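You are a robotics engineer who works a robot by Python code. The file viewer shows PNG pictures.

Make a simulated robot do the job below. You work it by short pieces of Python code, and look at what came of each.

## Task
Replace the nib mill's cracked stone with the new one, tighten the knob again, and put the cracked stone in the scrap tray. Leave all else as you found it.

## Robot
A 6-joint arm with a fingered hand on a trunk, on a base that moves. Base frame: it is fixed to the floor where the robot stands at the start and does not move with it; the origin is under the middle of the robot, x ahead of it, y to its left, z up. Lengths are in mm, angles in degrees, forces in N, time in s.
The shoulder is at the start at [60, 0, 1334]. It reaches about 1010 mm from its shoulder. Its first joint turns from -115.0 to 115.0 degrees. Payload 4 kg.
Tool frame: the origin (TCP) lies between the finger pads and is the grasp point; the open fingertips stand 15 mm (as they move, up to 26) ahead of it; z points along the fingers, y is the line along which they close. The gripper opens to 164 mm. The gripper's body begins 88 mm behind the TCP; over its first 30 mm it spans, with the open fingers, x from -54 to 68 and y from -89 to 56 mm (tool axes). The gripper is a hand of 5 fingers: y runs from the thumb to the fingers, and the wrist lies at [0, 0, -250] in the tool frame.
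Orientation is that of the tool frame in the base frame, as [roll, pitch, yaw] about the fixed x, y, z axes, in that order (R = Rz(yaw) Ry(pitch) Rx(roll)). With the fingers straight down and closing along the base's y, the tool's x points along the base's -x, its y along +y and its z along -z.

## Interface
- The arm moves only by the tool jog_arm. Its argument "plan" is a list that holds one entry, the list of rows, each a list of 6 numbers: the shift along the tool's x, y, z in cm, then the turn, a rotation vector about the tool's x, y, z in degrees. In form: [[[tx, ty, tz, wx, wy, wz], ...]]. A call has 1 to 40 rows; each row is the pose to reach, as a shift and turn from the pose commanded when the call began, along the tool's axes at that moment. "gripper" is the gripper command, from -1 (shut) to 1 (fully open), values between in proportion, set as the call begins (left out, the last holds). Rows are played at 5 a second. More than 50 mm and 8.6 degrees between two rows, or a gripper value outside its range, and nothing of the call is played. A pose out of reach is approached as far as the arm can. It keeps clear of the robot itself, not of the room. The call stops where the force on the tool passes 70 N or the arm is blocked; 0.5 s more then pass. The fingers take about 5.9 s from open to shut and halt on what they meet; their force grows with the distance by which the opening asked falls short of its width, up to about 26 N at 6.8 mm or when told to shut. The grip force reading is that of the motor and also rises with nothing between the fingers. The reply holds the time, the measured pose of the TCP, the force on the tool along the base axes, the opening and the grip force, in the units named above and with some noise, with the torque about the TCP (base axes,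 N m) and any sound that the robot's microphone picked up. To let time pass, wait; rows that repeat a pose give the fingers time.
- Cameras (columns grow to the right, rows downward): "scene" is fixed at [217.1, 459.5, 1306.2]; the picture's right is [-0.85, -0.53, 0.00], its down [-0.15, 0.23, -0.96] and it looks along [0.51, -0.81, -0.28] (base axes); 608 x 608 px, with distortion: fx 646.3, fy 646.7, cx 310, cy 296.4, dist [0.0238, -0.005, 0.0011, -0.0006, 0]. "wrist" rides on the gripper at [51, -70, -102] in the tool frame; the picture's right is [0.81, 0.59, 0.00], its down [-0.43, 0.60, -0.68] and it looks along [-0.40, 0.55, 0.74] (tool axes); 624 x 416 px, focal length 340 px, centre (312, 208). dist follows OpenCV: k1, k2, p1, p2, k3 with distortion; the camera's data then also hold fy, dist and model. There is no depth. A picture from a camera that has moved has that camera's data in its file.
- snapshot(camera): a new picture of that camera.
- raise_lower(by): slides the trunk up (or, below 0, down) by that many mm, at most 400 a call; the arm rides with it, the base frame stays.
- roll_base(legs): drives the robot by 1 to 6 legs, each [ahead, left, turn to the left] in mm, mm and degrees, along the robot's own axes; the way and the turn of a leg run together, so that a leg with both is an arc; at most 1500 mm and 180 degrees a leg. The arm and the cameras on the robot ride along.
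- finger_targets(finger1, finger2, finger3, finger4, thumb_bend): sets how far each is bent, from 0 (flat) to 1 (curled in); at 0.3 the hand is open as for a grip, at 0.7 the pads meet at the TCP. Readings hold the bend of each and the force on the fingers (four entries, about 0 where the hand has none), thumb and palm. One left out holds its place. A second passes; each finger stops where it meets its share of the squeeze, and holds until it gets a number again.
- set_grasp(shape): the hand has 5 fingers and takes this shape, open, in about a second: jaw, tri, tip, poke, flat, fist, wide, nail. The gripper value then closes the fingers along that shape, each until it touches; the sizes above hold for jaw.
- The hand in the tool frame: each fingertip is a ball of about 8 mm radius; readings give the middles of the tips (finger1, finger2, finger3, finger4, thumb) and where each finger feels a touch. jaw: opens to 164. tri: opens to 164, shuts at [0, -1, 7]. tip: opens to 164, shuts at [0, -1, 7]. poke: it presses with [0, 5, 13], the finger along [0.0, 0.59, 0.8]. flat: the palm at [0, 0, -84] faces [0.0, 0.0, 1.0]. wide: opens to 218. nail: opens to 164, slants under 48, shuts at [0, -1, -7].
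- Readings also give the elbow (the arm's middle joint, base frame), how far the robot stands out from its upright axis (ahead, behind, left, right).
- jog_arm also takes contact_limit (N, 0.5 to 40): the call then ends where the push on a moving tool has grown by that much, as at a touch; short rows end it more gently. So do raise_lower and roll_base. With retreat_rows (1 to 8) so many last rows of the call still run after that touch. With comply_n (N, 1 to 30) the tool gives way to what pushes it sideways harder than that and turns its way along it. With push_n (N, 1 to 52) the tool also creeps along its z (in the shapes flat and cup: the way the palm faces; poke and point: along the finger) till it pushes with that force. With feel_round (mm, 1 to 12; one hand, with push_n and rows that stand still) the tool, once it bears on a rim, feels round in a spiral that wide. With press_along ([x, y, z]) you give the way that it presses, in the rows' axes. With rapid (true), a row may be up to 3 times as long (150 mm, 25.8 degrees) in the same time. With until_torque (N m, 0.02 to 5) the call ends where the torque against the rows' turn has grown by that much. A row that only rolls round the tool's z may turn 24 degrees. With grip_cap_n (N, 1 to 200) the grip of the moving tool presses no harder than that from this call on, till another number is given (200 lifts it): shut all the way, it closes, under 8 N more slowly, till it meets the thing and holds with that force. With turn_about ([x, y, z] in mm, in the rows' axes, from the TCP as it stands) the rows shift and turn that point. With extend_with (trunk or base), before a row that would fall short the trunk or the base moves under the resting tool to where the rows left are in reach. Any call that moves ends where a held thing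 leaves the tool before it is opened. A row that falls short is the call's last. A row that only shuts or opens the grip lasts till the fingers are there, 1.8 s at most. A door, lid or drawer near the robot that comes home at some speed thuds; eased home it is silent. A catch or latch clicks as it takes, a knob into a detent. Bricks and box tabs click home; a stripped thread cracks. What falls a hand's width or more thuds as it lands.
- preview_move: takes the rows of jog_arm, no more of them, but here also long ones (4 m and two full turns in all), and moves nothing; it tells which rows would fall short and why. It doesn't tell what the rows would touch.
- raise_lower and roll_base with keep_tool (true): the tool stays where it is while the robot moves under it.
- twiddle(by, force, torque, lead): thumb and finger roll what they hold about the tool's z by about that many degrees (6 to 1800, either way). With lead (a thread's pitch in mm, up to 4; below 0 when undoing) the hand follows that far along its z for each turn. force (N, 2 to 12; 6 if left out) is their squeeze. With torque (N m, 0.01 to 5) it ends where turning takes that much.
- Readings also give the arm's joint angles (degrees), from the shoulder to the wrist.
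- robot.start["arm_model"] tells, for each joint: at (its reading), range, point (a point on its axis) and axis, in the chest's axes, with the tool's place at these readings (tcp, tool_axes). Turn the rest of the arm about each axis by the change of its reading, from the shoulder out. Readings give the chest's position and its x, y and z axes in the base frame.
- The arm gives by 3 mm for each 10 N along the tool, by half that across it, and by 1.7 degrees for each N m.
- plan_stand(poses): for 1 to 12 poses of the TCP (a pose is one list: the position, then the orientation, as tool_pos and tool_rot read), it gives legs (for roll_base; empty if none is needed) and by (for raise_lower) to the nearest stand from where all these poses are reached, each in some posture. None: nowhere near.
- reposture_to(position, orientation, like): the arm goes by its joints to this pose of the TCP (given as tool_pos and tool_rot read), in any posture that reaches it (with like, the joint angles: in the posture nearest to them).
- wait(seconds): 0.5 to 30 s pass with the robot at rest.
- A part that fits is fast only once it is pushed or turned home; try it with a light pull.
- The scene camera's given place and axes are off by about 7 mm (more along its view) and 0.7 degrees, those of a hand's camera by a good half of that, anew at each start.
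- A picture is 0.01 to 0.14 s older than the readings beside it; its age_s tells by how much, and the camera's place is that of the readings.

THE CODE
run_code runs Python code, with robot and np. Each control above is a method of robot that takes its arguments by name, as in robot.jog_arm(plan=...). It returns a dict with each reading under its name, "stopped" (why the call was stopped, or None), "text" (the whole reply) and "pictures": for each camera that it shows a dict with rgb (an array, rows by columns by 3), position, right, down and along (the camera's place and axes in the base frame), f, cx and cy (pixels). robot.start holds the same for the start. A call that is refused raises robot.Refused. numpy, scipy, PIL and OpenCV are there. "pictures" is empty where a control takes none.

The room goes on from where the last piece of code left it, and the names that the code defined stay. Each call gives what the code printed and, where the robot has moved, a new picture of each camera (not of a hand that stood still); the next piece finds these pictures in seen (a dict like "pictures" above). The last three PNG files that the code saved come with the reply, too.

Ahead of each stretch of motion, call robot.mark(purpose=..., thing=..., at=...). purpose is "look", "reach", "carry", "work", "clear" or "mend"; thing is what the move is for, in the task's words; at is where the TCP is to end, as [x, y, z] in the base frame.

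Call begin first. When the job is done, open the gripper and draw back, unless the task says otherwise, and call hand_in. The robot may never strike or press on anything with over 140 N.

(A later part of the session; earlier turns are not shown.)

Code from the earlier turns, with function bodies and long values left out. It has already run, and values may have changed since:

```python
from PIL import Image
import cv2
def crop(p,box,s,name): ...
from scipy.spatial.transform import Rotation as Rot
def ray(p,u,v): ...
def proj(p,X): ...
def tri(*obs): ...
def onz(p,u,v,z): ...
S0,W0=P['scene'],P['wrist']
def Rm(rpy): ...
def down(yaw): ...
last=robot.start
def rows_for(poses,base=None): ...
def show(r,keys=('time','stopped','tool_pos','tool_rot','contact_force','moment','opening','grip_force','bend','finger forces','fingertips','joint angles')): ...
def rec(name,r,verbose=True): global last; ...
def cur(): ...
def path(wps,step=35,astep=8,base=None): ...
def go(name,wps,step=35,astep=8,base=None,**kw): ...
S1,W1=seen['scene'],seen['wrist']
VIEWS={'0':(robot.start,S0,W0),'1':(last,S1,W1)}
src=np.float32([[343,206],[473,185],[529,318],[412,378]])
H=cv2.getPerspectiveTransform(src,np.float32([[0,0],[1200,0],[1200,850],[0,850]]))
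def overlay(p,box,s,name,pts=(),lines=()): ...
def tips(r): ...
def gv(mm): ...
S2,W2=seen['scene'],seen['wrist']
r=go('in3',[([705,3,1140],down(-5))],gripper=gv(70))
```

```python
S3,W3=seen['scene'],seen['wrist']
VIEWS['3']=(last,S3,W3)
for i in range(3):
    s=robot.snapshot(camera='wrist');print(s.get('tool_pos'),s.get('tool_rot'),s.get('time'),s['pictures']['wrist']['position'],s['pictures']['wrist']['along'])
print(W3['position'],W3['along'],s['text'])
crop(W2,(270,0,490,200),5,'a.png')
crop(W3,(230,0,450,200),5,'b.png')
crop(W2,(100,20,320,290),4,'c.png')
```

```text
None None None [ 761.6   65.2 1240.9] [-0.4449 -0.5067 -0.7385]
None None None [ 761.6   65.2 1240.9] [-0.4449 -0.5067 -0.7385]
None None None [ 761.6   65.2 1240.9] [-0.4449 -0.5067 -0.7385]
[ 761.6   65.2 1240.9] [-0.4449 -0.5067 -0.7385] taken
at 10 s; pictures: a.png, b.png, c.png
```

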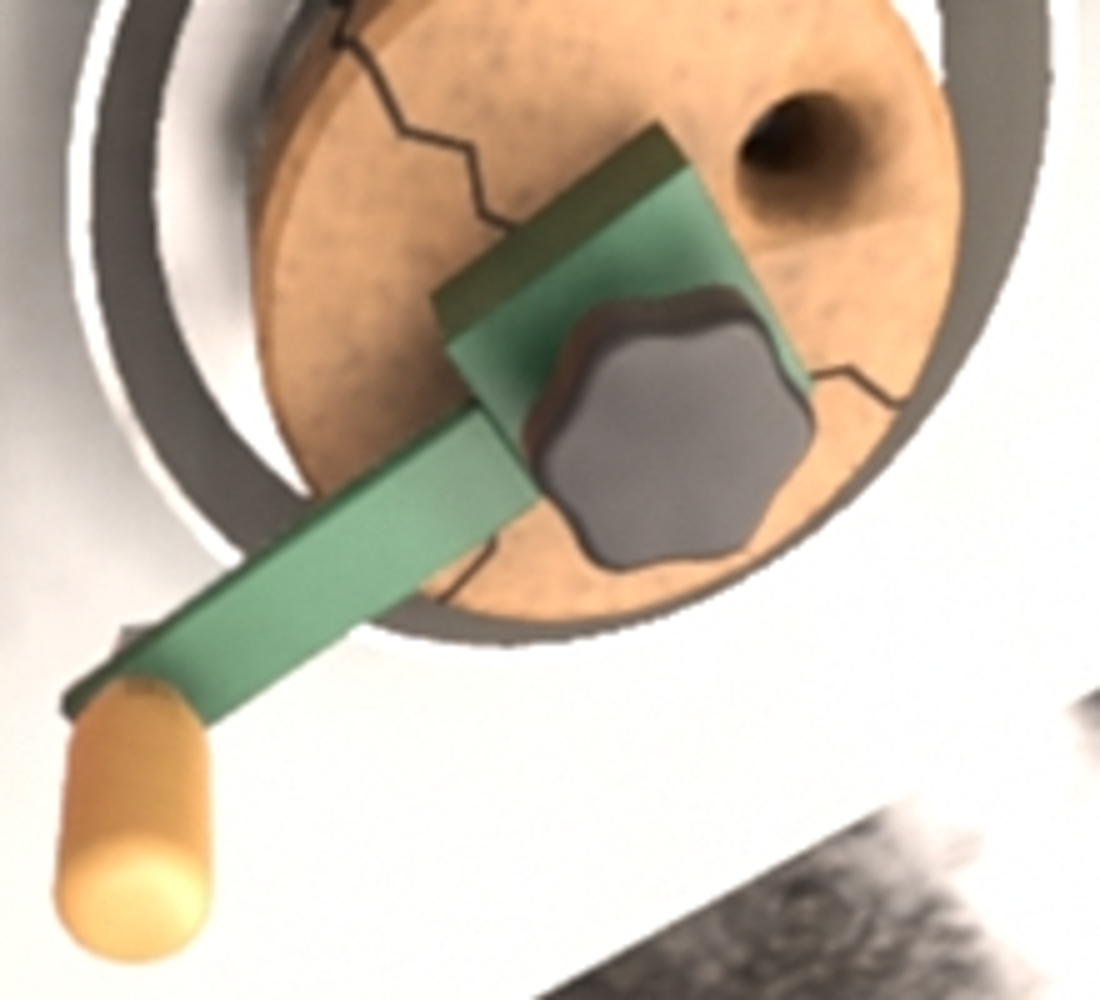

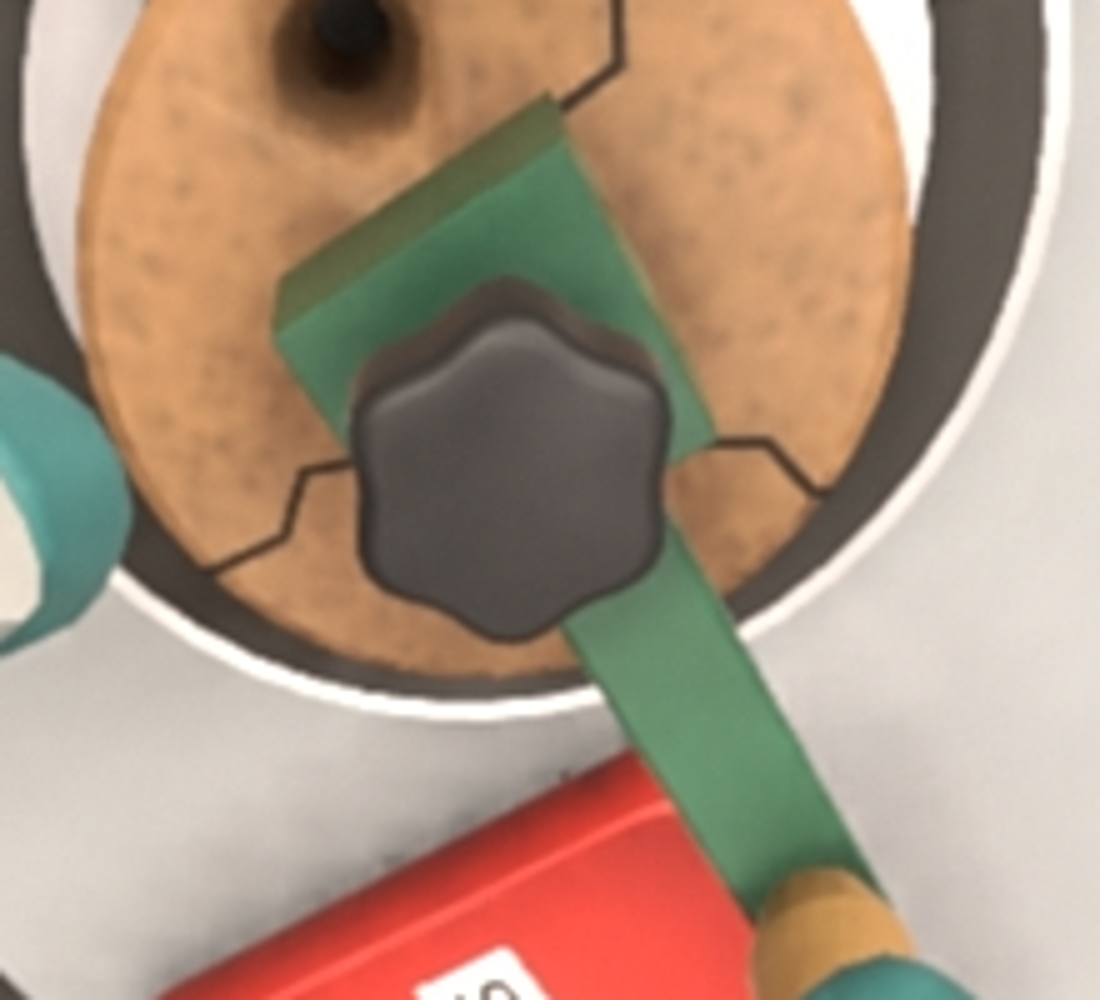

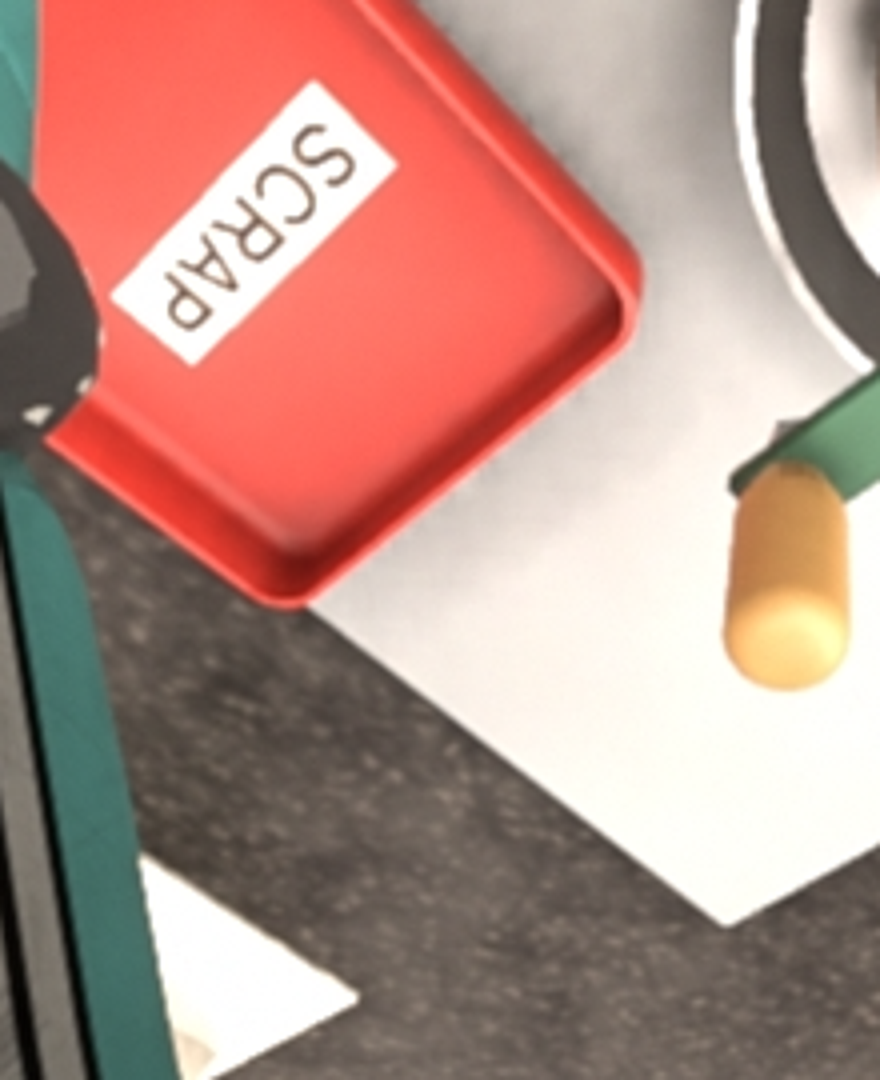

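```python
crop(W3,(250,140,430,300),5,'a.png')
crop(S3,(20,200,250,420),4.5,'b.png')
crop(S2,(100,170,330,290),4.5,'c.png')
```

```text
at 10 s; pictures: a.png, b.png, c.png
```

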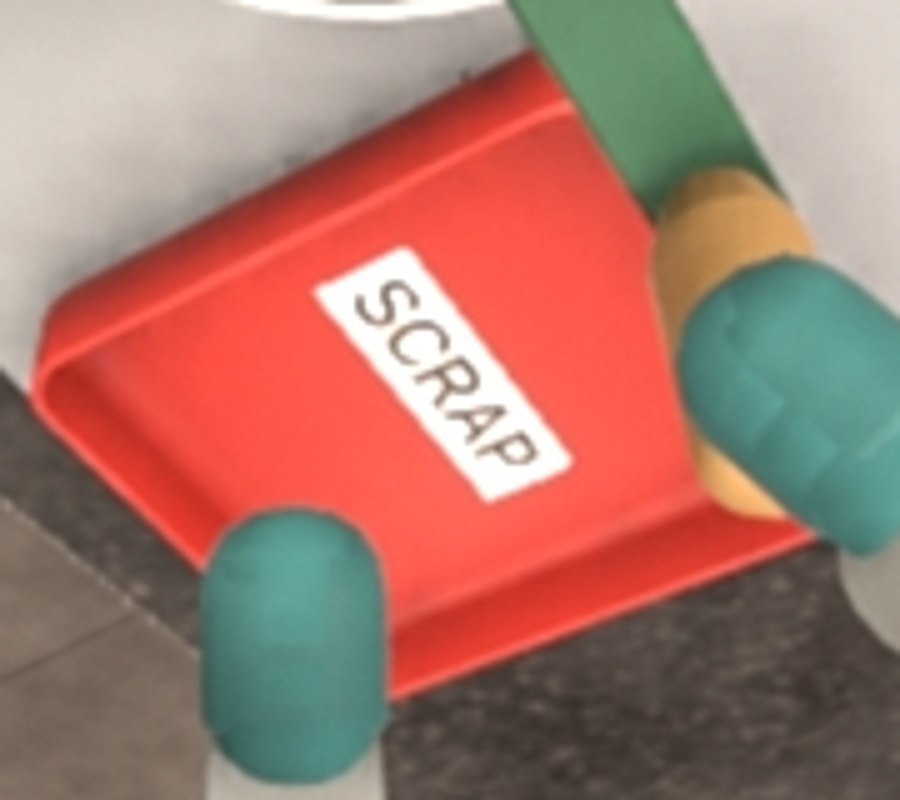

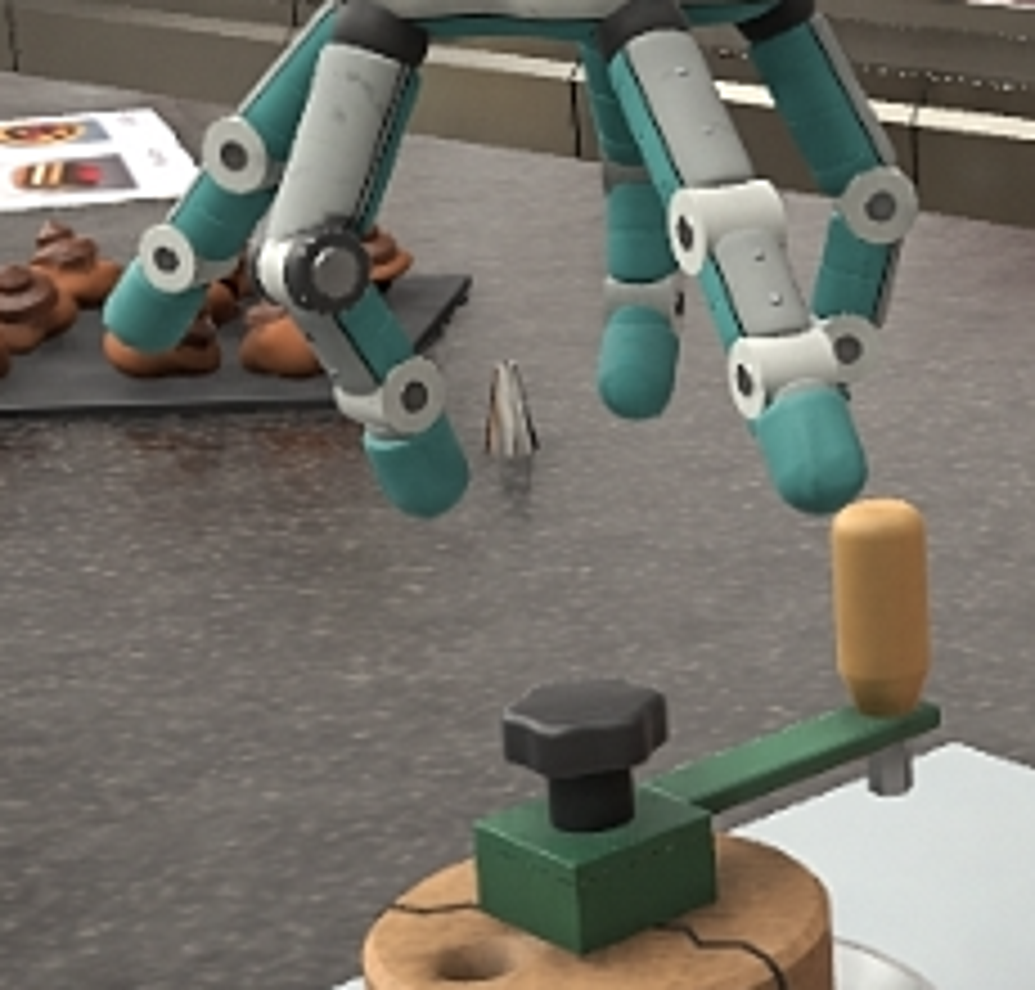

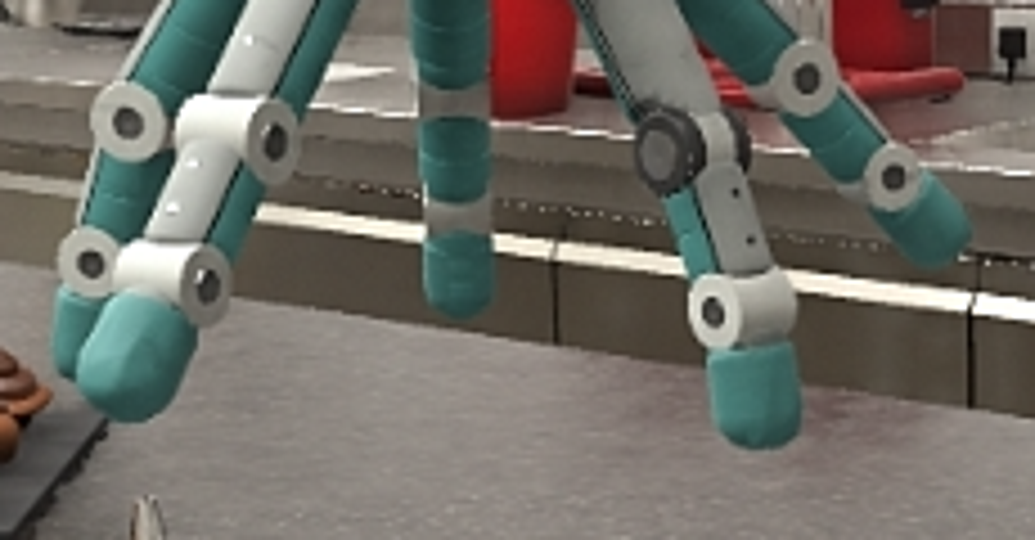

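```python
from scipy.optimize import least_squares
OBS=[]
def add(view,box,s,sig=0.6,**pts):
    for k,(u,v) in pts.items(): OBS.append((view,k,box[0]+u/s,box[1]+v/s,sig))
WV={'W0':W0,'W1':W1,'W2':W2,'W3':W3}
add('S',(50,290),4.5,Ct=(340,420),At=(442,463),Bt=(577,405),Ab=(446,548),Bb=(581,492),Cb=(344,503),k1=(553,525),k2=(565,539),k3=(611,541),knob=(450,300),kb=(651,688))
add('W1',(240,120),5,Bt=(535,597),Bb=(527,526),At=(660,672),Ab=(648,603),Dt=(416,685),k1=(581,532),k2=(618,517),k3=(625,484),knob=(548,785),kb=(650,350))
add('W2',(270,0),5,At=(691,165),Ab=(659,121),Bt=(446,345),Bb=(431,296),k1=(483,213),k2=(470,150),k3=(404,130),m1=(848,371),n1=(492,548),knob=(677,445))
add('W3',(230,0),5,At=(274,337),Ab=(280,280),Ct=(566,140),Cb=(551,91),Dt=(716,440),k2=(304,471),k3=(285,537),m1=(619,66),n1=(766,442),knob=(512,480))
add('W0',(120,120),5,L1=(628,678),L2=(706,650),L3=(409,466),L4=(498,428),Bd1=(685,115))
add('W0',(170,270),4.5,hole=(875,511),kb=(487,345),Bb=(374,466))
add('W2',(100,20),4,L1=(398,163),L2=(315,79),L3=(192,367),L4=(110,296),Bd2=(727,927))
add('W3',(250,140),5,L1=(408,246),L2=(314,290),L3=(573,463),L4=(488,503))
add('S',(240,360),5,L3=(568,312),L4=(646,339),Bd1=(1030,392))
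add('S',(20,200),4.5,Bd2=(955,742))
add('S',(0,540),8,hole=(140,371))
add('W1',(0,0),1,sig=1,L1=(286,63),L2=(304,42))
FIX=[]
def addfix(view,r,box,s,sig,d):
    T=tips(r)
    for i,(u,v) in d.items(): FIX.append((view,T[i],box[0]+u/s,box[1]+v/s,np.array(sig,float)))
addfix('S',VIEWS['1'][0],(240,80),4.5,(1,2),{2:(100,742),1:(370,820),4:(750,697),0:(942,718)})
addfix('S',VIEWS['2'][0],(100,170),4.5,(1,2),{4:(757,408),2:(458,286),0:(127,375),3:(935,232)})
addfix('S',VIEWS['3'][0],(20,200),4.5,(1,2),{4:(425,475),1:(636,382),3:(818,467),0:(143,315)})
addfix('W3',VIEWS['3'][0],(250,140),5,(1.5,6),{2:(293,590)})
def adj(p,d):
    q=dict(p);M=np.stack([p['right'],p['down'],p['along']],1)
    U,_,Vt=np.linalg.svd(M);M=U@Vt
    q['position']=np.array(p['position'])+M@d[:3]
    M2=M@Rot.from_rotvec(d[3:6],degrees=True).as_matrix()
    q['right'],q['down'],q['along']=M2.T
    return q
def BA():
    global dS,dW,PT,CAM
    names=sorted({o[1] for o in OBS});vs=list(WV)
    X0=[tri(*[((S0 if o[0]=='S' else WV[o[0]]),o[2],o[3]) for o in OBS if o[1]==n])[0] for n in names]
    x0=np.r_[np.zeros(12+6*len(vs)),np.ravel(X0)]
    def cams(x):
        C={'S':adj(S0,x[:6])}
        for i,v in enumerate(vs): C[v]=adj(WV[v],x[6:12]+x[12+6*i:18+6*i])
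        return C
    def res(x):
        C=cams(x);X=dict(zip(names,x[12+6*len(vs):].reshape(-1,3)))
        r=[(proj(C[v],X[n])[0]-(u,w))/s for v,n,u,w,s in OBS]
        r+=[(proj(C[v],T)[0]-(u,w))/s for v,T,u,w,s in FIX]
        r+=[x[:6]/[6,6,10,.6,.6,.6],x[6:12]/[3,3,4,.35,.35,.35],(x[12:12+6*len(vs)].reshape(-1,6)/[.35,.35,.35,.08,.08,.08]).ravel()]
        return np.concatenate(r)
    s=least_squares(res,x0,loss='soft_l1',f_scale=1.5)
    x=s.x;dS,dW=x[:6],x[6:12];CAM=cams(x)
    sd=np.sqrt(np.diag(np.linalg.inv(s.jac.T@s.jac)))
    PT=dict(zip(names,x[12+6*len(vs):].reshape(-1,3)))
    print('dS',dS.round(2),'dW',dW.round(2),'sd',sd[6:12].round(2),'rms',np.sqrt(np.mean(s.fun**2)).round(2))
    for n,e in zip(names,sd[12+6*len(vs):].reshape(-1,3)): print(n,PT[n].round(1),e.round(1))
    rr=s.fun[:2*(len(OBS)+len(FIX))].reshape(-1,2)
    for o,e in zip(OBS+FIX,rr):
        if np.abs(e).max()>2: print('big',o[:2],e.round(1))
    print(x[12:12+6*len(vs)].reshape(-1,6).round(2))
BA()
```

```text
dS [-10.62  -7.51  11.2    0.2    0.3    0.44] dW [ 0.44 -1.35  5.    0.42  0.36  0.18] sd [0.77 0.89 1.14 0.12 0.14 0.15] rms 1.05
Ab [ 701.3   18.4 1012.3] [0.6 0.6 1. ]
At [ 701.6   18.2 1033. ] [0.5 0.6 1. ]
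Bb [ 696.1  -20.5 1011.9] [0.6 0.6 1.1]
Bd1 [ 479.1 -270.2  909.6] [0.9 0.9 1.3]
Bd2 [ 873.5 -330.5  908.3] [3.5 4.4 4.1]
Bt [ 695.5  -20.4 1034. ] [0.6 0.6 1.1]
Cb [ 740.1   12.9 1011.8] [0.6 0.7 1.2]
Ct [ 740.2   12.6 1032.9] [0.6 0.6 1.1]
Dt [ 733.8  -25.7 1033.4] [0.5 0.6 1.1]
L1 [ 609.7 -148.7  915.5] [0.6 0.7 1.3]
L2 [ 583.6 -144.7  915.8] [0.6 0.6 1.3]
L3 [ 596.4 -238.7  915.5] [0.7 0.8 1.2]
L4 [ 570.3 -234.5  916. ] [0.7 0.8 1.2]
hole [639.8 219.2 967.5] [1.4 1.  1.4]
k1 [ 693.3   -7.4 1009.2] [0.6 0.6 1.1]
k2 [ 685.2   -3.  1009.2] [0.5 0.5 1. ]
k3 [ 676.3   -8.1 1008.9] [0.5 0.5 1. ]
kb [663.5  -5.9 975. ] [0.8 0.7 1.1]
knob [ 718.4   -3.2 1061.3] [0.5 0.5 1. ]
m1 [ 748.3   14.2 1028.7] [0.7 0.7 1.7]
n1 [ 735.8  -41.3 1009.2] [0.6 0.7 1.5]
big ('W2', 'm1') [-0.9 12.1]
big ('S', array([ 594.31313608,   44.94484679, 1151.78376657])) [3.2 0. ]
[[-0.15  0.05  0.01 -0.01 -0.05 -0.01]
 [ 0.09 -0.14  0.04  0.04  0.03  0.  ]
 [-0.12 -0.06  0.09  0.03 -0.03  0.04]
 [ 0.19  0.12 -0.12 -0.05  0.08 -0.02]]
at 10 s; pictures: none, as the robot has not moved
```

```python
OBS[:]=[o for o in OBS if o[1]!='m1']
BA()
def circ(c,r,z): 
    a=np.linspace(0,2*np.pi,73);return np.stack([c[0]+r*np.cos(a),c[1]+r*np.sin(a),0*a+z],1)
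def sq(c,h,z,ang):
    a=np.radians(ang+45+90*np.arange(5));return np.stack([c[0]+h*2**.5*np.cos(a),c[1]+h*2**.5*np.sin(a),0*a+z],1)
AX=np.array([718.2,-3.6])
L=[circ(AX,55,1007),circ(AX,55,975),circ(AX,19.5,1060),circ(AX,19.5,1049),circ(AX,9.5,1033.4),sq(AX,19.5,1033.4,-8.5)]
overlay(CAM['S'],(50,290,270,540),4.5,'a.png',lines=L)
overlay(CAM['W3'],(230,0,450,200),5,'b.png',lines=L)
overlay(CAM['W1'],(240,120,440,330),5,'c.png',lines=L)
for uv in [(512,315),(665,410),(660,560),(512,643),(368,570),(357,412)]:
    X=onz(CAM['W3'],230+uv[0]/5,uv[1]/5,1060)[:2]-AX;print(X,np.hypot(*X),np.degrees(np.arctan2(X[1],X[0])))
print(tri((CAM['W1'],240+183/5,120+700/5),(CAM['W2'],270+133/5,905/5),(CAM['S'],50+745/4.5,290+105/4.5)))
```

```text
dS [-10.5   -7.49  11.07   0.2    0.29   0.44] dW [ 0.57 -1.25  4.89  0.43  0.34  0.17] sd [0.77 0.89 1.14 0.11 0.14 0.15] rms 0.57
Ab [ 701.3   18.5 1012.2] [0.6 0.6 1. ]
At [ 701.6   18.3 1033. ] [0.5 0.6 1. ]
Bb [ 696.1  -20.4 1011.8] [0.6 0.6 1.1]
Bd1 [ 479.1 -270.1  909.6] [0.9 0.9 1.3]
Bd2 [ 873.4 -330.2  908.4] [3.5 4.3 4.1]
Bt [ 695.5  -20.3 1034. ] [0.6 0.6 1.1]
Cb [ 740.1   12.9 1011.8] [0.6 0.7 1.2]
Ct [ 740.3   12.6 1032.9] [0.6 0.6 1.1]
Dt [ 733.9  -25.8 1033.5] [0.5 0.6 1.1]
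L1 [ 609.7 -148.7  915.5] [0.6 0.7 1.3]
L2 [ 583.6 -144.6  915.8] [0.6 0.6 1.3]
L3 [ 596.4 -238.7  915.5] [0.7 0.8 1.2]
L4 [ 570.3 -234.5  916. ] [0.7 0.8 1.2]
hole [639.8 219.2 967.5] [1.4 1.  1.4]
k1 [ 693.3   -7.3 1009.2] [0.6 0.6 1.1]
k2 [ 685.2   -2.9 1009.2] [0.5 0.5 1. ]
k3 [ 676.3   -8.1 1008.8] [0.5 0.5 1. ]
kb [663.5  -5.9 975. ] [0.7 0.7 1.1]
knob [ 718.4   -3.2 1061.4] [0.5 0.5 1. ]
n1 [ 735.8  -41.3 1009.3] [0.5 0.7 1.5]
big ('S', array([ 594.31313608,   44.94484679, 1151.78376657])) [ 3.2 -0. ]
[[-0.14  0.05  0.01 -0.01 -0.05 -0.01]
 [ 0.08 -0.13  0.04  0.04  0.03  0.  ]
 [-0.13 -0.08  0.08  0.04 -0.02  0.02]
 [ 0.2   0.14 -0.12 -0.05  0.06 -0.  ]]
[10.9 13.6] 17.42899882379936 51.28885145542747
[17.  -4.5] 17.585505395068974 -14.826479970355665
[  6.8 -18. ] 19.241621553289093 -69.30454926593686
[-12.1 -15.2] 19.428072472584628 -128.52163542022717
[-18.6   2.4] 18.754199529705364 172.64762064010765
[-7.6 16.5] 18.166177363441115 114.73108384586325
(array([ 703.9,  -95.7, 1087.8]), [0.6, 0.7, 0.4])
at 10 s; pictures: a.png, b.png, c.png
```

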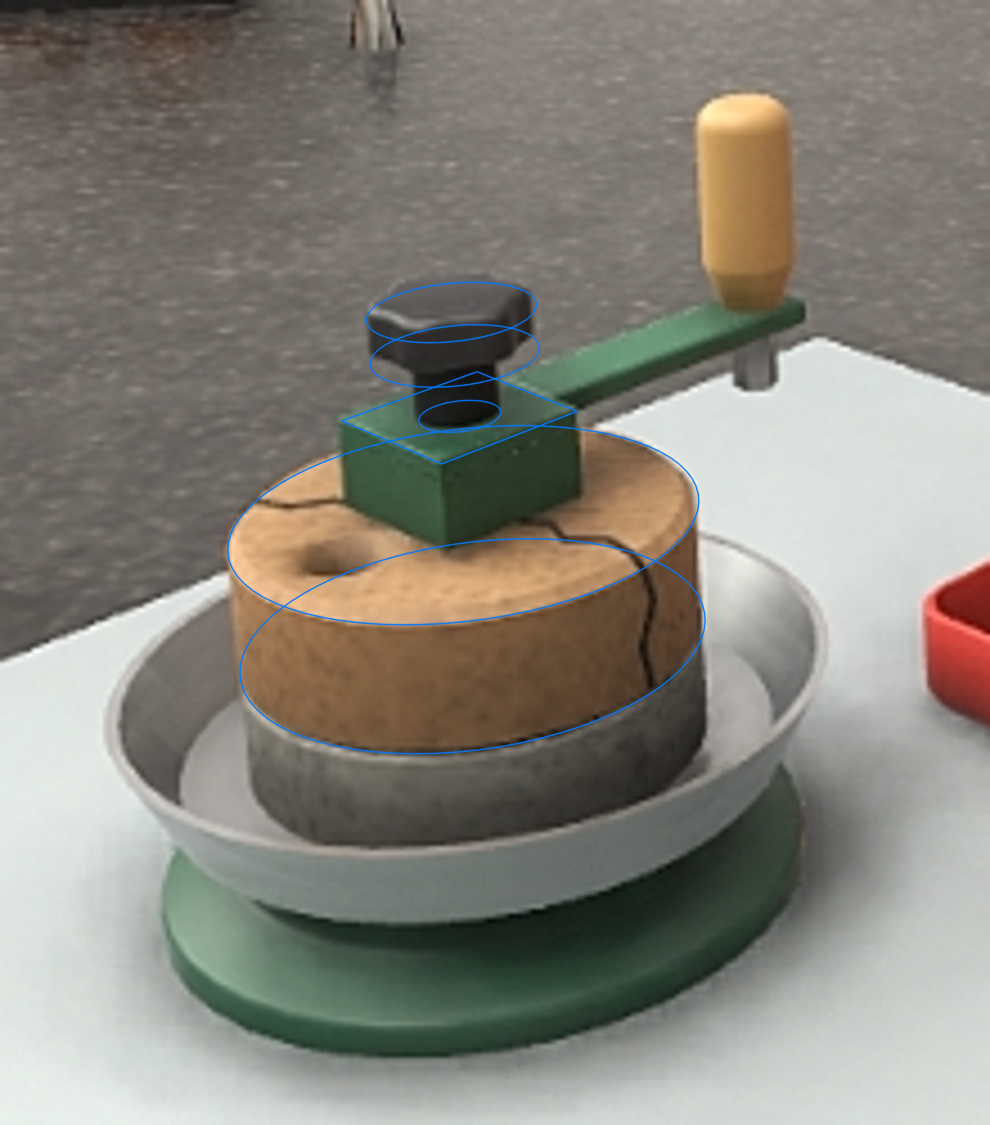

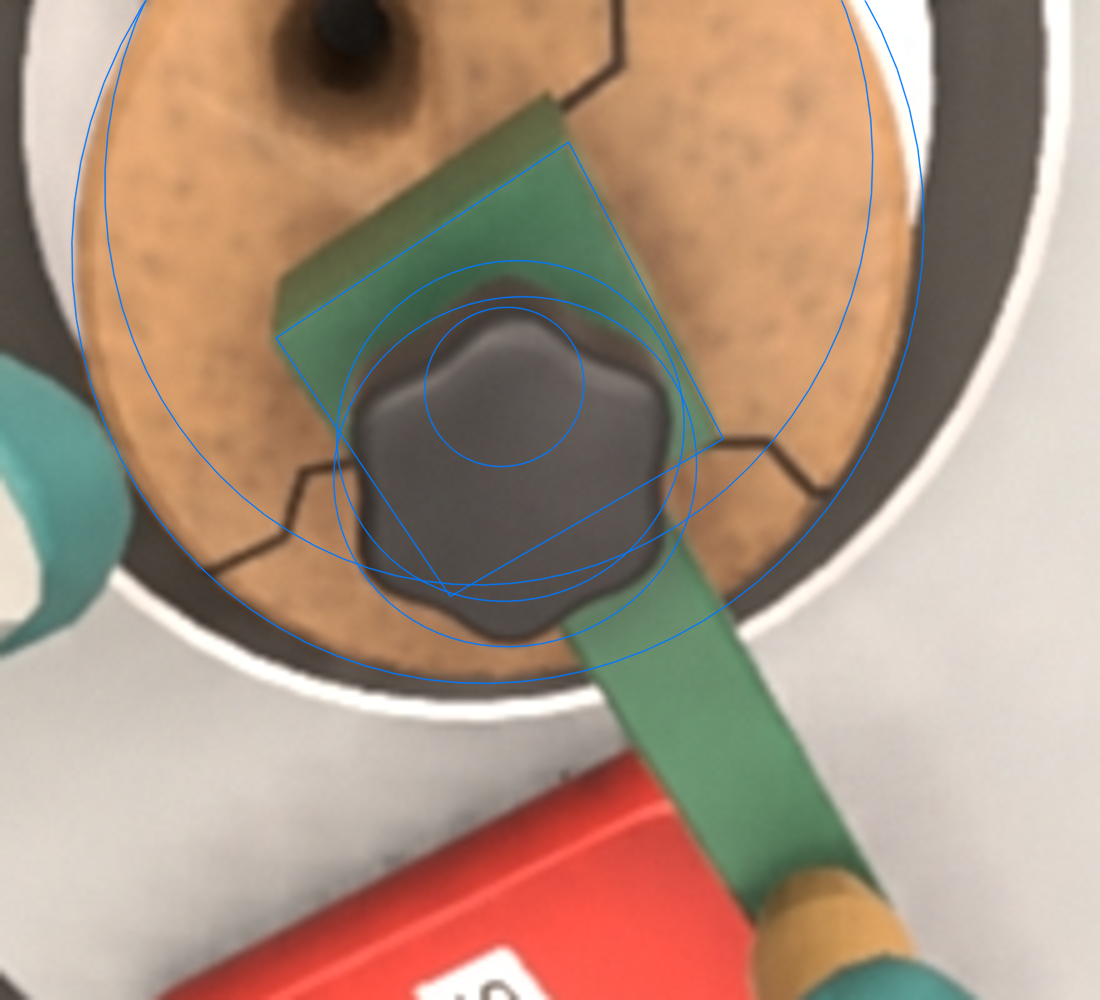

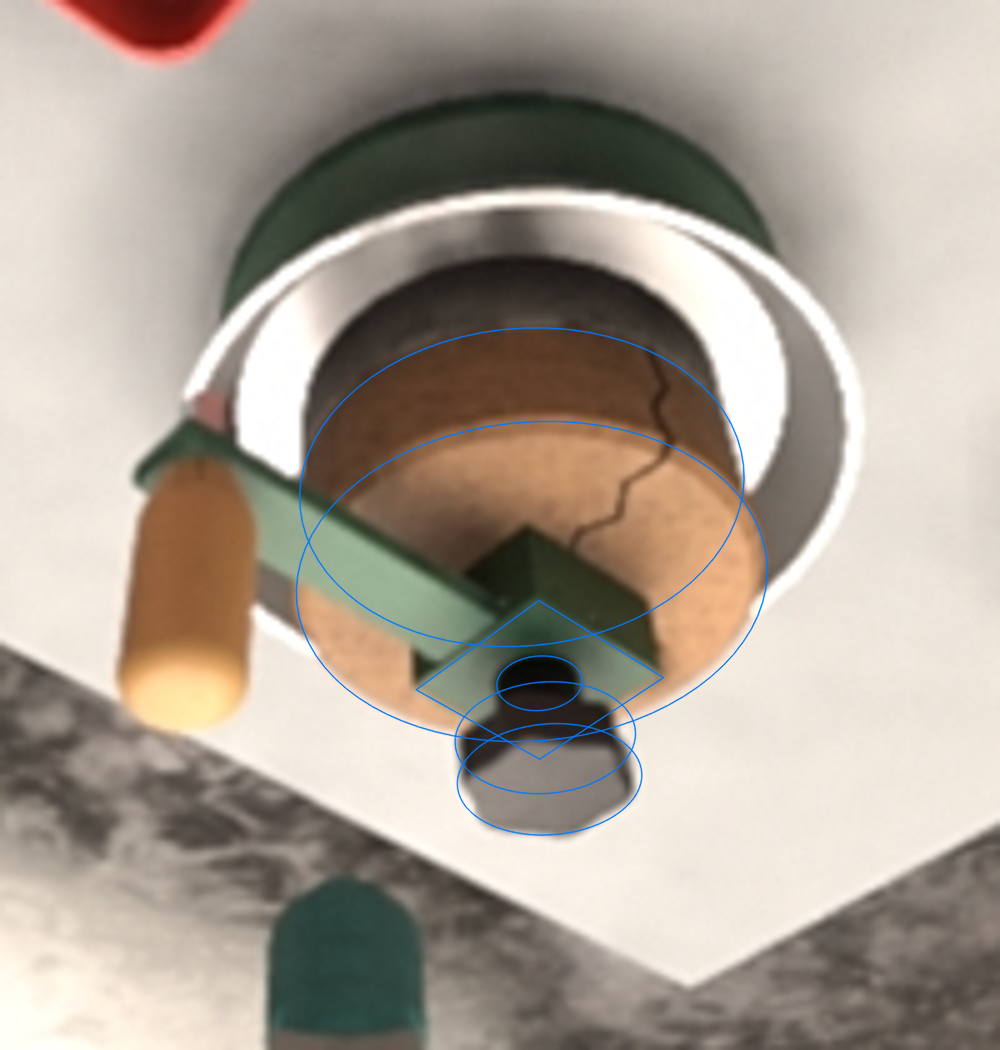

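```python
def overlay(p,box,s,name,pts=(),lines=(),gamma=1):
    rgb=p['rgb'] if gamma==1 else (255*(p['rgb']/255.)**gamma).astype(np.uint8)
    im=Image.fromarray(rgb).crop(box)
    im=np.array(im.resize((int(im.width*s),int(im.height*s)),Image.BICUBIC))
    f=lambda X:((proj(p,X)-np.array(box[:2]))*s)
    for X in pts:
        u=f(X)[0];cv2.drawMarker(im,(int(u[0]),int(u[1])),(255,0,255),cv2.MARKER_CROSS,14,1)
    for L in lines:
        cv2.polylines(im,[(f(L)*16).astype(np.int32)],False,(0,120,255),1,cv2.LINE_AA,4)
    Image.fromarray(im).save(name)
def snap(name=None):
    s=robot.snapshot(camera='scene')['pictures']['scene'];w=robot.snapshot(camera='wrist')['pictures']['wrist']
    if name: VIEWS[name]=(last,s,w)
    return adj(s,dS),adj(w,dW)
AX=np.array([718.3,-3.4]);YAW=-8.5
robot.mark(purpose='reach',thing='knob',at=[718.3,-3.4,1062])
r=go('atknob',[([*AX,1095],down(YAW),20),([*AX,1062],down(YAW),10)],gripper=gv(48))
S,W=snap('knob')
L=[circ(AX,18.5,1060.5),circ(AX,18.5,1049.5),sq(AX,19.5,1033.4,-8.5)]
overlay(S,(50,270,270,450),5,'a.png',tips(last),L)
overlay(W,(170,40,470,320),3.5,'b.png',tips(last),L)
```

```text
-- atknob 5
{'time': 11.8, 'stopped': None, 'tool_pos': [717.9, -3.1, 1063.6], 'tool_rot': [179.9, 0.2, -8.4], 'contact_force': [0.7, -0.4, 0.6], 'moment': [0.01, -0.03, 0.01], 'opening': 48.6, 'grip_force': 0.0, 'bend': [0.0, 0.58, 0.58, 0.0, 0.58], 'finger forces': [0.1, 0.1, 0.1, 0.0, 0.0, 0.0], 'fingertips': [[110.9, -36.4, -10.3], [20.3, 25.9, 6.5], [-18.3, 26.2, 6.6], [-111.8, -36.1, -9.9], [-0.1, -31.8, 7.3]], 'joint angles': [0.2, 52.6, 0.0, 72.8, -0.2, 54.7, 98.3]}
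at 12 s; pictures: scene, wrist, a.png, b.png
```

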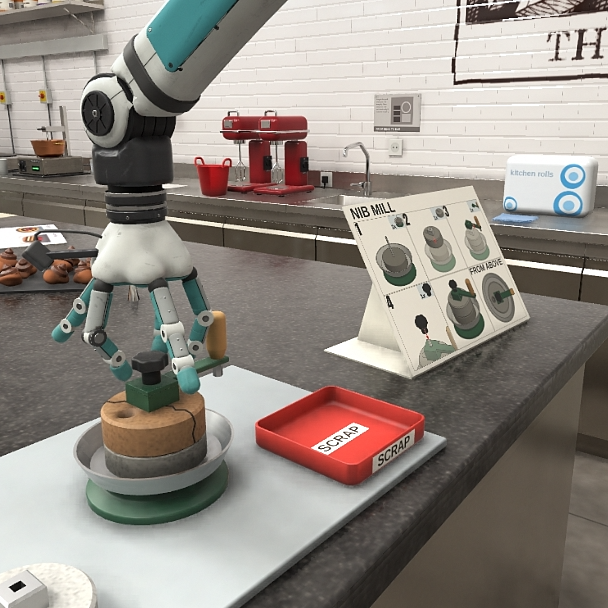

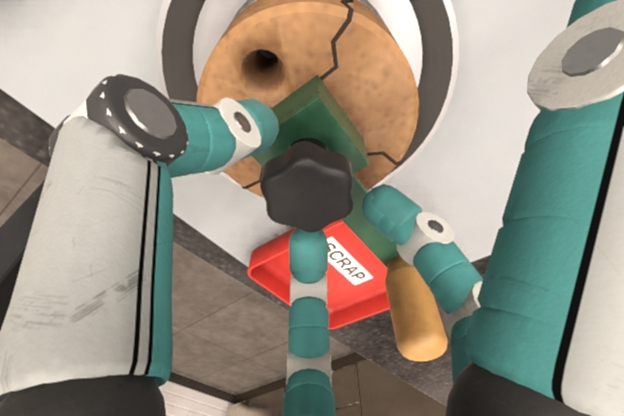

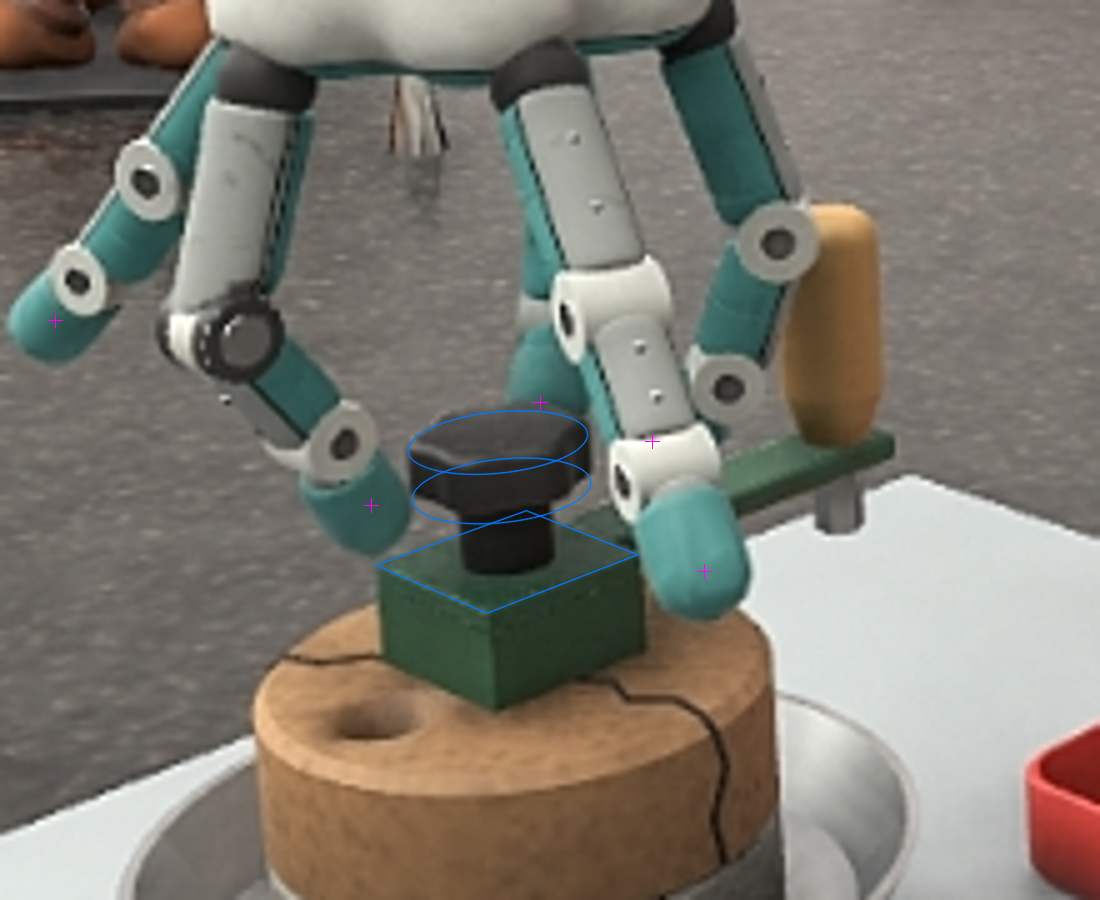

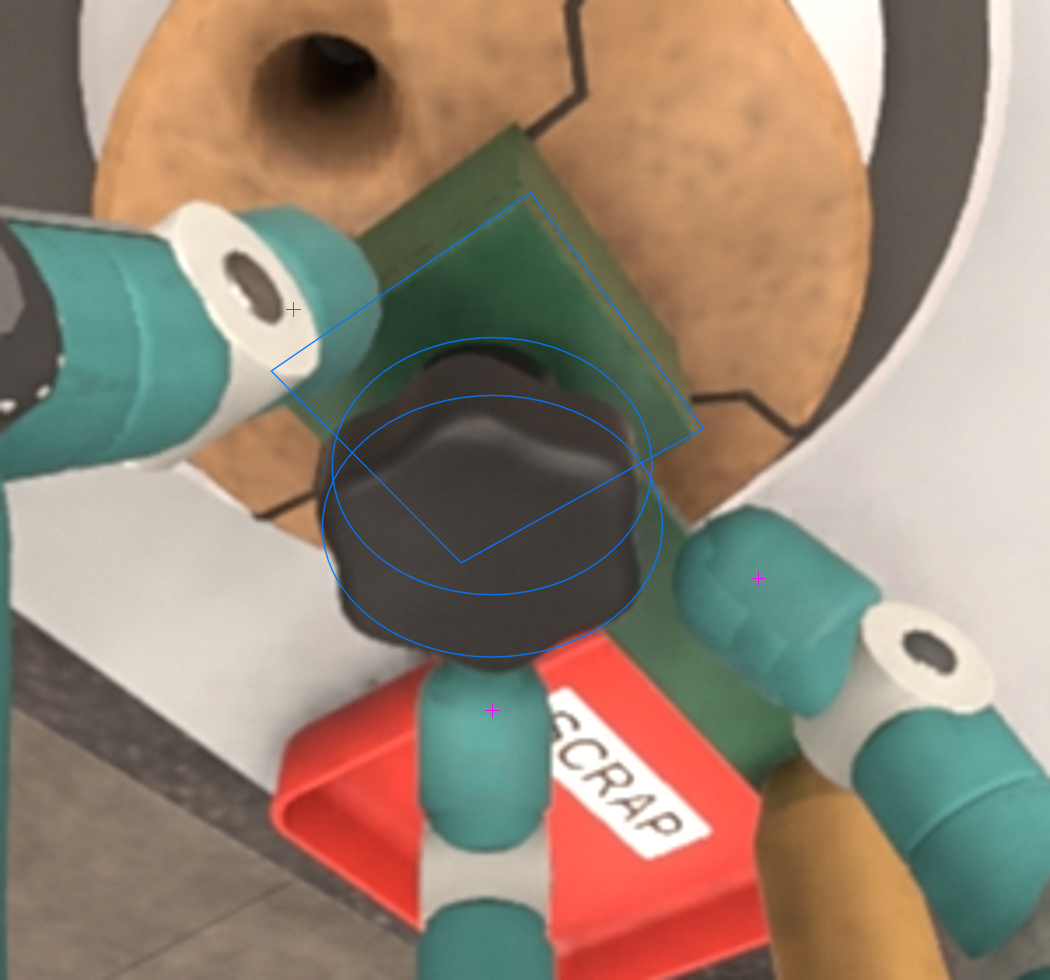

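```python
WV['W4']=VIEWS['knob'][2]
add('W4',(170,40),3.5,Ct=(523,196),Cb=(516,123),Dt=(697,435),n1=(748,396),L1=(566,686),L3=(711,830),L4=(648,859),m1=(582,95))
add('W3',(230,0),5,m1=(619,66))
OBS[:]=[o for o in OBS if o[1]!='knob']
addfix('W4',VIEWS['knob'][0],(170,40),3.5,(1.5,6),{2:(484,715)})
BA()
for v,box,s,pts in [('W4',(170,40),3.5,[(478,418),(622,470),(636,600),(495,672),(343,615),(332,490)]),('W3',(230,0),5,[(515,315),(665,405),(660,560),(512,643),(368,570),(357,412)])]:
  for z in (1060,1061.5):
    Q=np.array([onz(CAM[v],box[0]+u/s,box[1]+w/s,z) for u,w in pts]);print(v,z,Q.mean(0),np.linalg.norm(Q-Q.mean(0),axis=1).round(1))
```

```text
dS [-10.76  -7.79  11.06   0.17   0.31   0.49] dW [ 1.   -1.96  5.21  0.34  0.31  0.16] sd [0.67 0.81 1.07 0.1  0.12 0.14] rms 0.55
Ab [ 701.3   18.5 1012.2] [0.5 0.5 1. ]
At [ 701.7   18.4 1032.9] [0.5 0.5 0.9]
Bb [ 696.   -20.3 1012. ] [0.6 0.5 1. ]
Bd1 [ 479.  -269.9  909.4] [0.9 0.9 1.3]
Bd2 [ 873.6 -330.7  908. ] [3.5 4.3 4.1]
Bt [ 695.4  -20.1 1034.1] [0.6 0.5 1.1]
Cb [ 740.    13.1 1012.1] [0.5 0.5 1.2]
Ct [ 740.3   12.9 1033. ] [0.5 0.5 1.1]
Dt [ 734.2  -25.8 1033.4] [0.5 0.5 1.1]
L1 [ 609.6 -148.4  915.7] [0.5 0.6 1.2]
L2 [ 583.7 -144.4  915.8] [0.6 0.6 1.2]
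L3 [ 596.2 -238.2  915.4] [0.6 0.7 1.1]
L4 [ 570.3 -234.3  916. ] [0.6 0.7 1.1]
hole [639.8 219.5 967.9] [1.3 1.  1.3]
k1 [ 693.3   -7.2 1009.3] [0.6 0.5 1.1]
k2 [ 685.3   -2.8 1009.1] [0.5 0.5 1. ]
k3 [ 676.4   -8.  1008.8] [0.5 0.5 1. ]
kb [663.5  -5.8 975.1] [0.7 0.7 1. ]
m1 [ 747.6    9.3 1009.7] [0.6 0.9 3. ]
n1 [ 735.8  -41.2 1009.3] [0.4 0.6 1.2]
big ('S', array([ 594.31313608,   44.94484679, 1151.78376657])) [3.3 0. ]
[[-0.15  0.08  0.03 -0.02 -0.05 -0.01]
 [ 0.05 -0.08  0.03  0.02  0.01  0.01]
 [-0.16 -0.08  0.06  0.05 -0.05  0.04]
 [ 0.07  0.13 -0.12 -0.04  0.03 -0.02]
 [ 0.21 -0.07  0.03  0.    0.07 -0.01]]
W4 1060 [ 717.2          -4.31666667 1060.        ] [17.6 18.  19.  19.6 19.1 18.1]
W4 1061.5 [ 718.11666667   -3.38333333 1061.5       ] [17.2 17.8 18.7 19.2 18.8 17.8]
W3 1060 [ 717.91666667   -4.2        1060.        ] [18.3 18.  18.6 18.4 18.3 18.7]
W3 1061.5 [ 718.28333333   -3.63333333 1061.5       ] [18.2 17.9 18.4 18.3 18.2 18.5]
at 12 s; pictures: none, as the robot has not moved
```

```python
AX=np.array([718.1,-3.5])
robot.mark(purpose='work',thing='knob',at=[718.1,-3.5,1068])
r=rec('tw1',robot.twiddle(by=-360,force=8,lead=-1.5));print(r['text'])
S,W=snap('tw1')
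L=[circ(AX,18.3,1061.5),circ(AX,18.3,1049.5),sq(AX,19.5,1033.4,-8.5),circ(AX,9.5,1033.4)]
overlay(S,(50,270,270,450),5,'a.png',tips(last),L)
overlay(W,(170,40,470,320),3.5,'b.png',tips(last),L)
```

```text
-- tw1 6
{'time': 59.4, 'stopped': None, 'tool_pos': [718.5, -2.3, 1065.2], 'tool_rot': [179.6, 1.0, 50.4], 'contact_force': [0.6, -0.3, 0.5], 'moment': [-0.01, -0.01, 0.02], 'opening': 43.3, 'grip_force': 0.1, 'bend': [0.01, 0.59, 0.6, 0.0, 0.59], 'finger forces': [0.1, 0.1, 0.0, 0.0, 0.0, 0.0], 'fingertips': [[110.2, -35.4, -8.3], [17.7, 23.9, 6.4], [-16.4, 23.1, 5.8], [-111.8, -36.1, -9.9], [0.4, -29.9, 6.3]], 'joint angles': [-0.1, 52.5, 0.0, 72.7, -1.2, 55.0, 40.4]}
time: 59.4
tool_pos: [718.5, -2.3, 1065.2]
tool_rot: [179.6, 1.0, 50.4]
contact_force: [0.6, -0.3, 0.5]
mean force: [0.39, 0.18, 0.14]
moment: [-0.01, -0.01, 0.02]
opening: 43.3
grip_force: 0.1
shape: tip
bend: [0.01, 0.59, 0.6, 0.0, 0.59]
finger forces: [0.1, 0.1, 0.0, 0.0, 0.0, 0.0]
fingertips: [[110.2, -35.4, -8.3], [17.7, 23.9, 6.4], [-16.4, 23.1, 5.8], [-111.8, -36.1, -9.9], [0.4, -29.9, 6.3]]
joint angles: [-0.1, 52.5, 0.0, 72.7, -1.2, 55.0, 40.4]
elbow: [366.3, -0.8, 1516.1]
trunk travel left (down, up): [-862.0, 128.0]
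robot x, y, heading: [0.4, -5.8, 0.1]
stands out: [789.0, 308.0, 308.0, 308.0]
chest position: [3.0, 1.5, 1333.7]
chest axes: [[1.0, 0.0, -0.0023], [0.0, 1.0, -0.0008], [0.0023, 0.0008, 1.0]]
fingers rolled: -360.0
strokes: 7
at 59 s; pictures: scene, wrist, a.png, b.png
```

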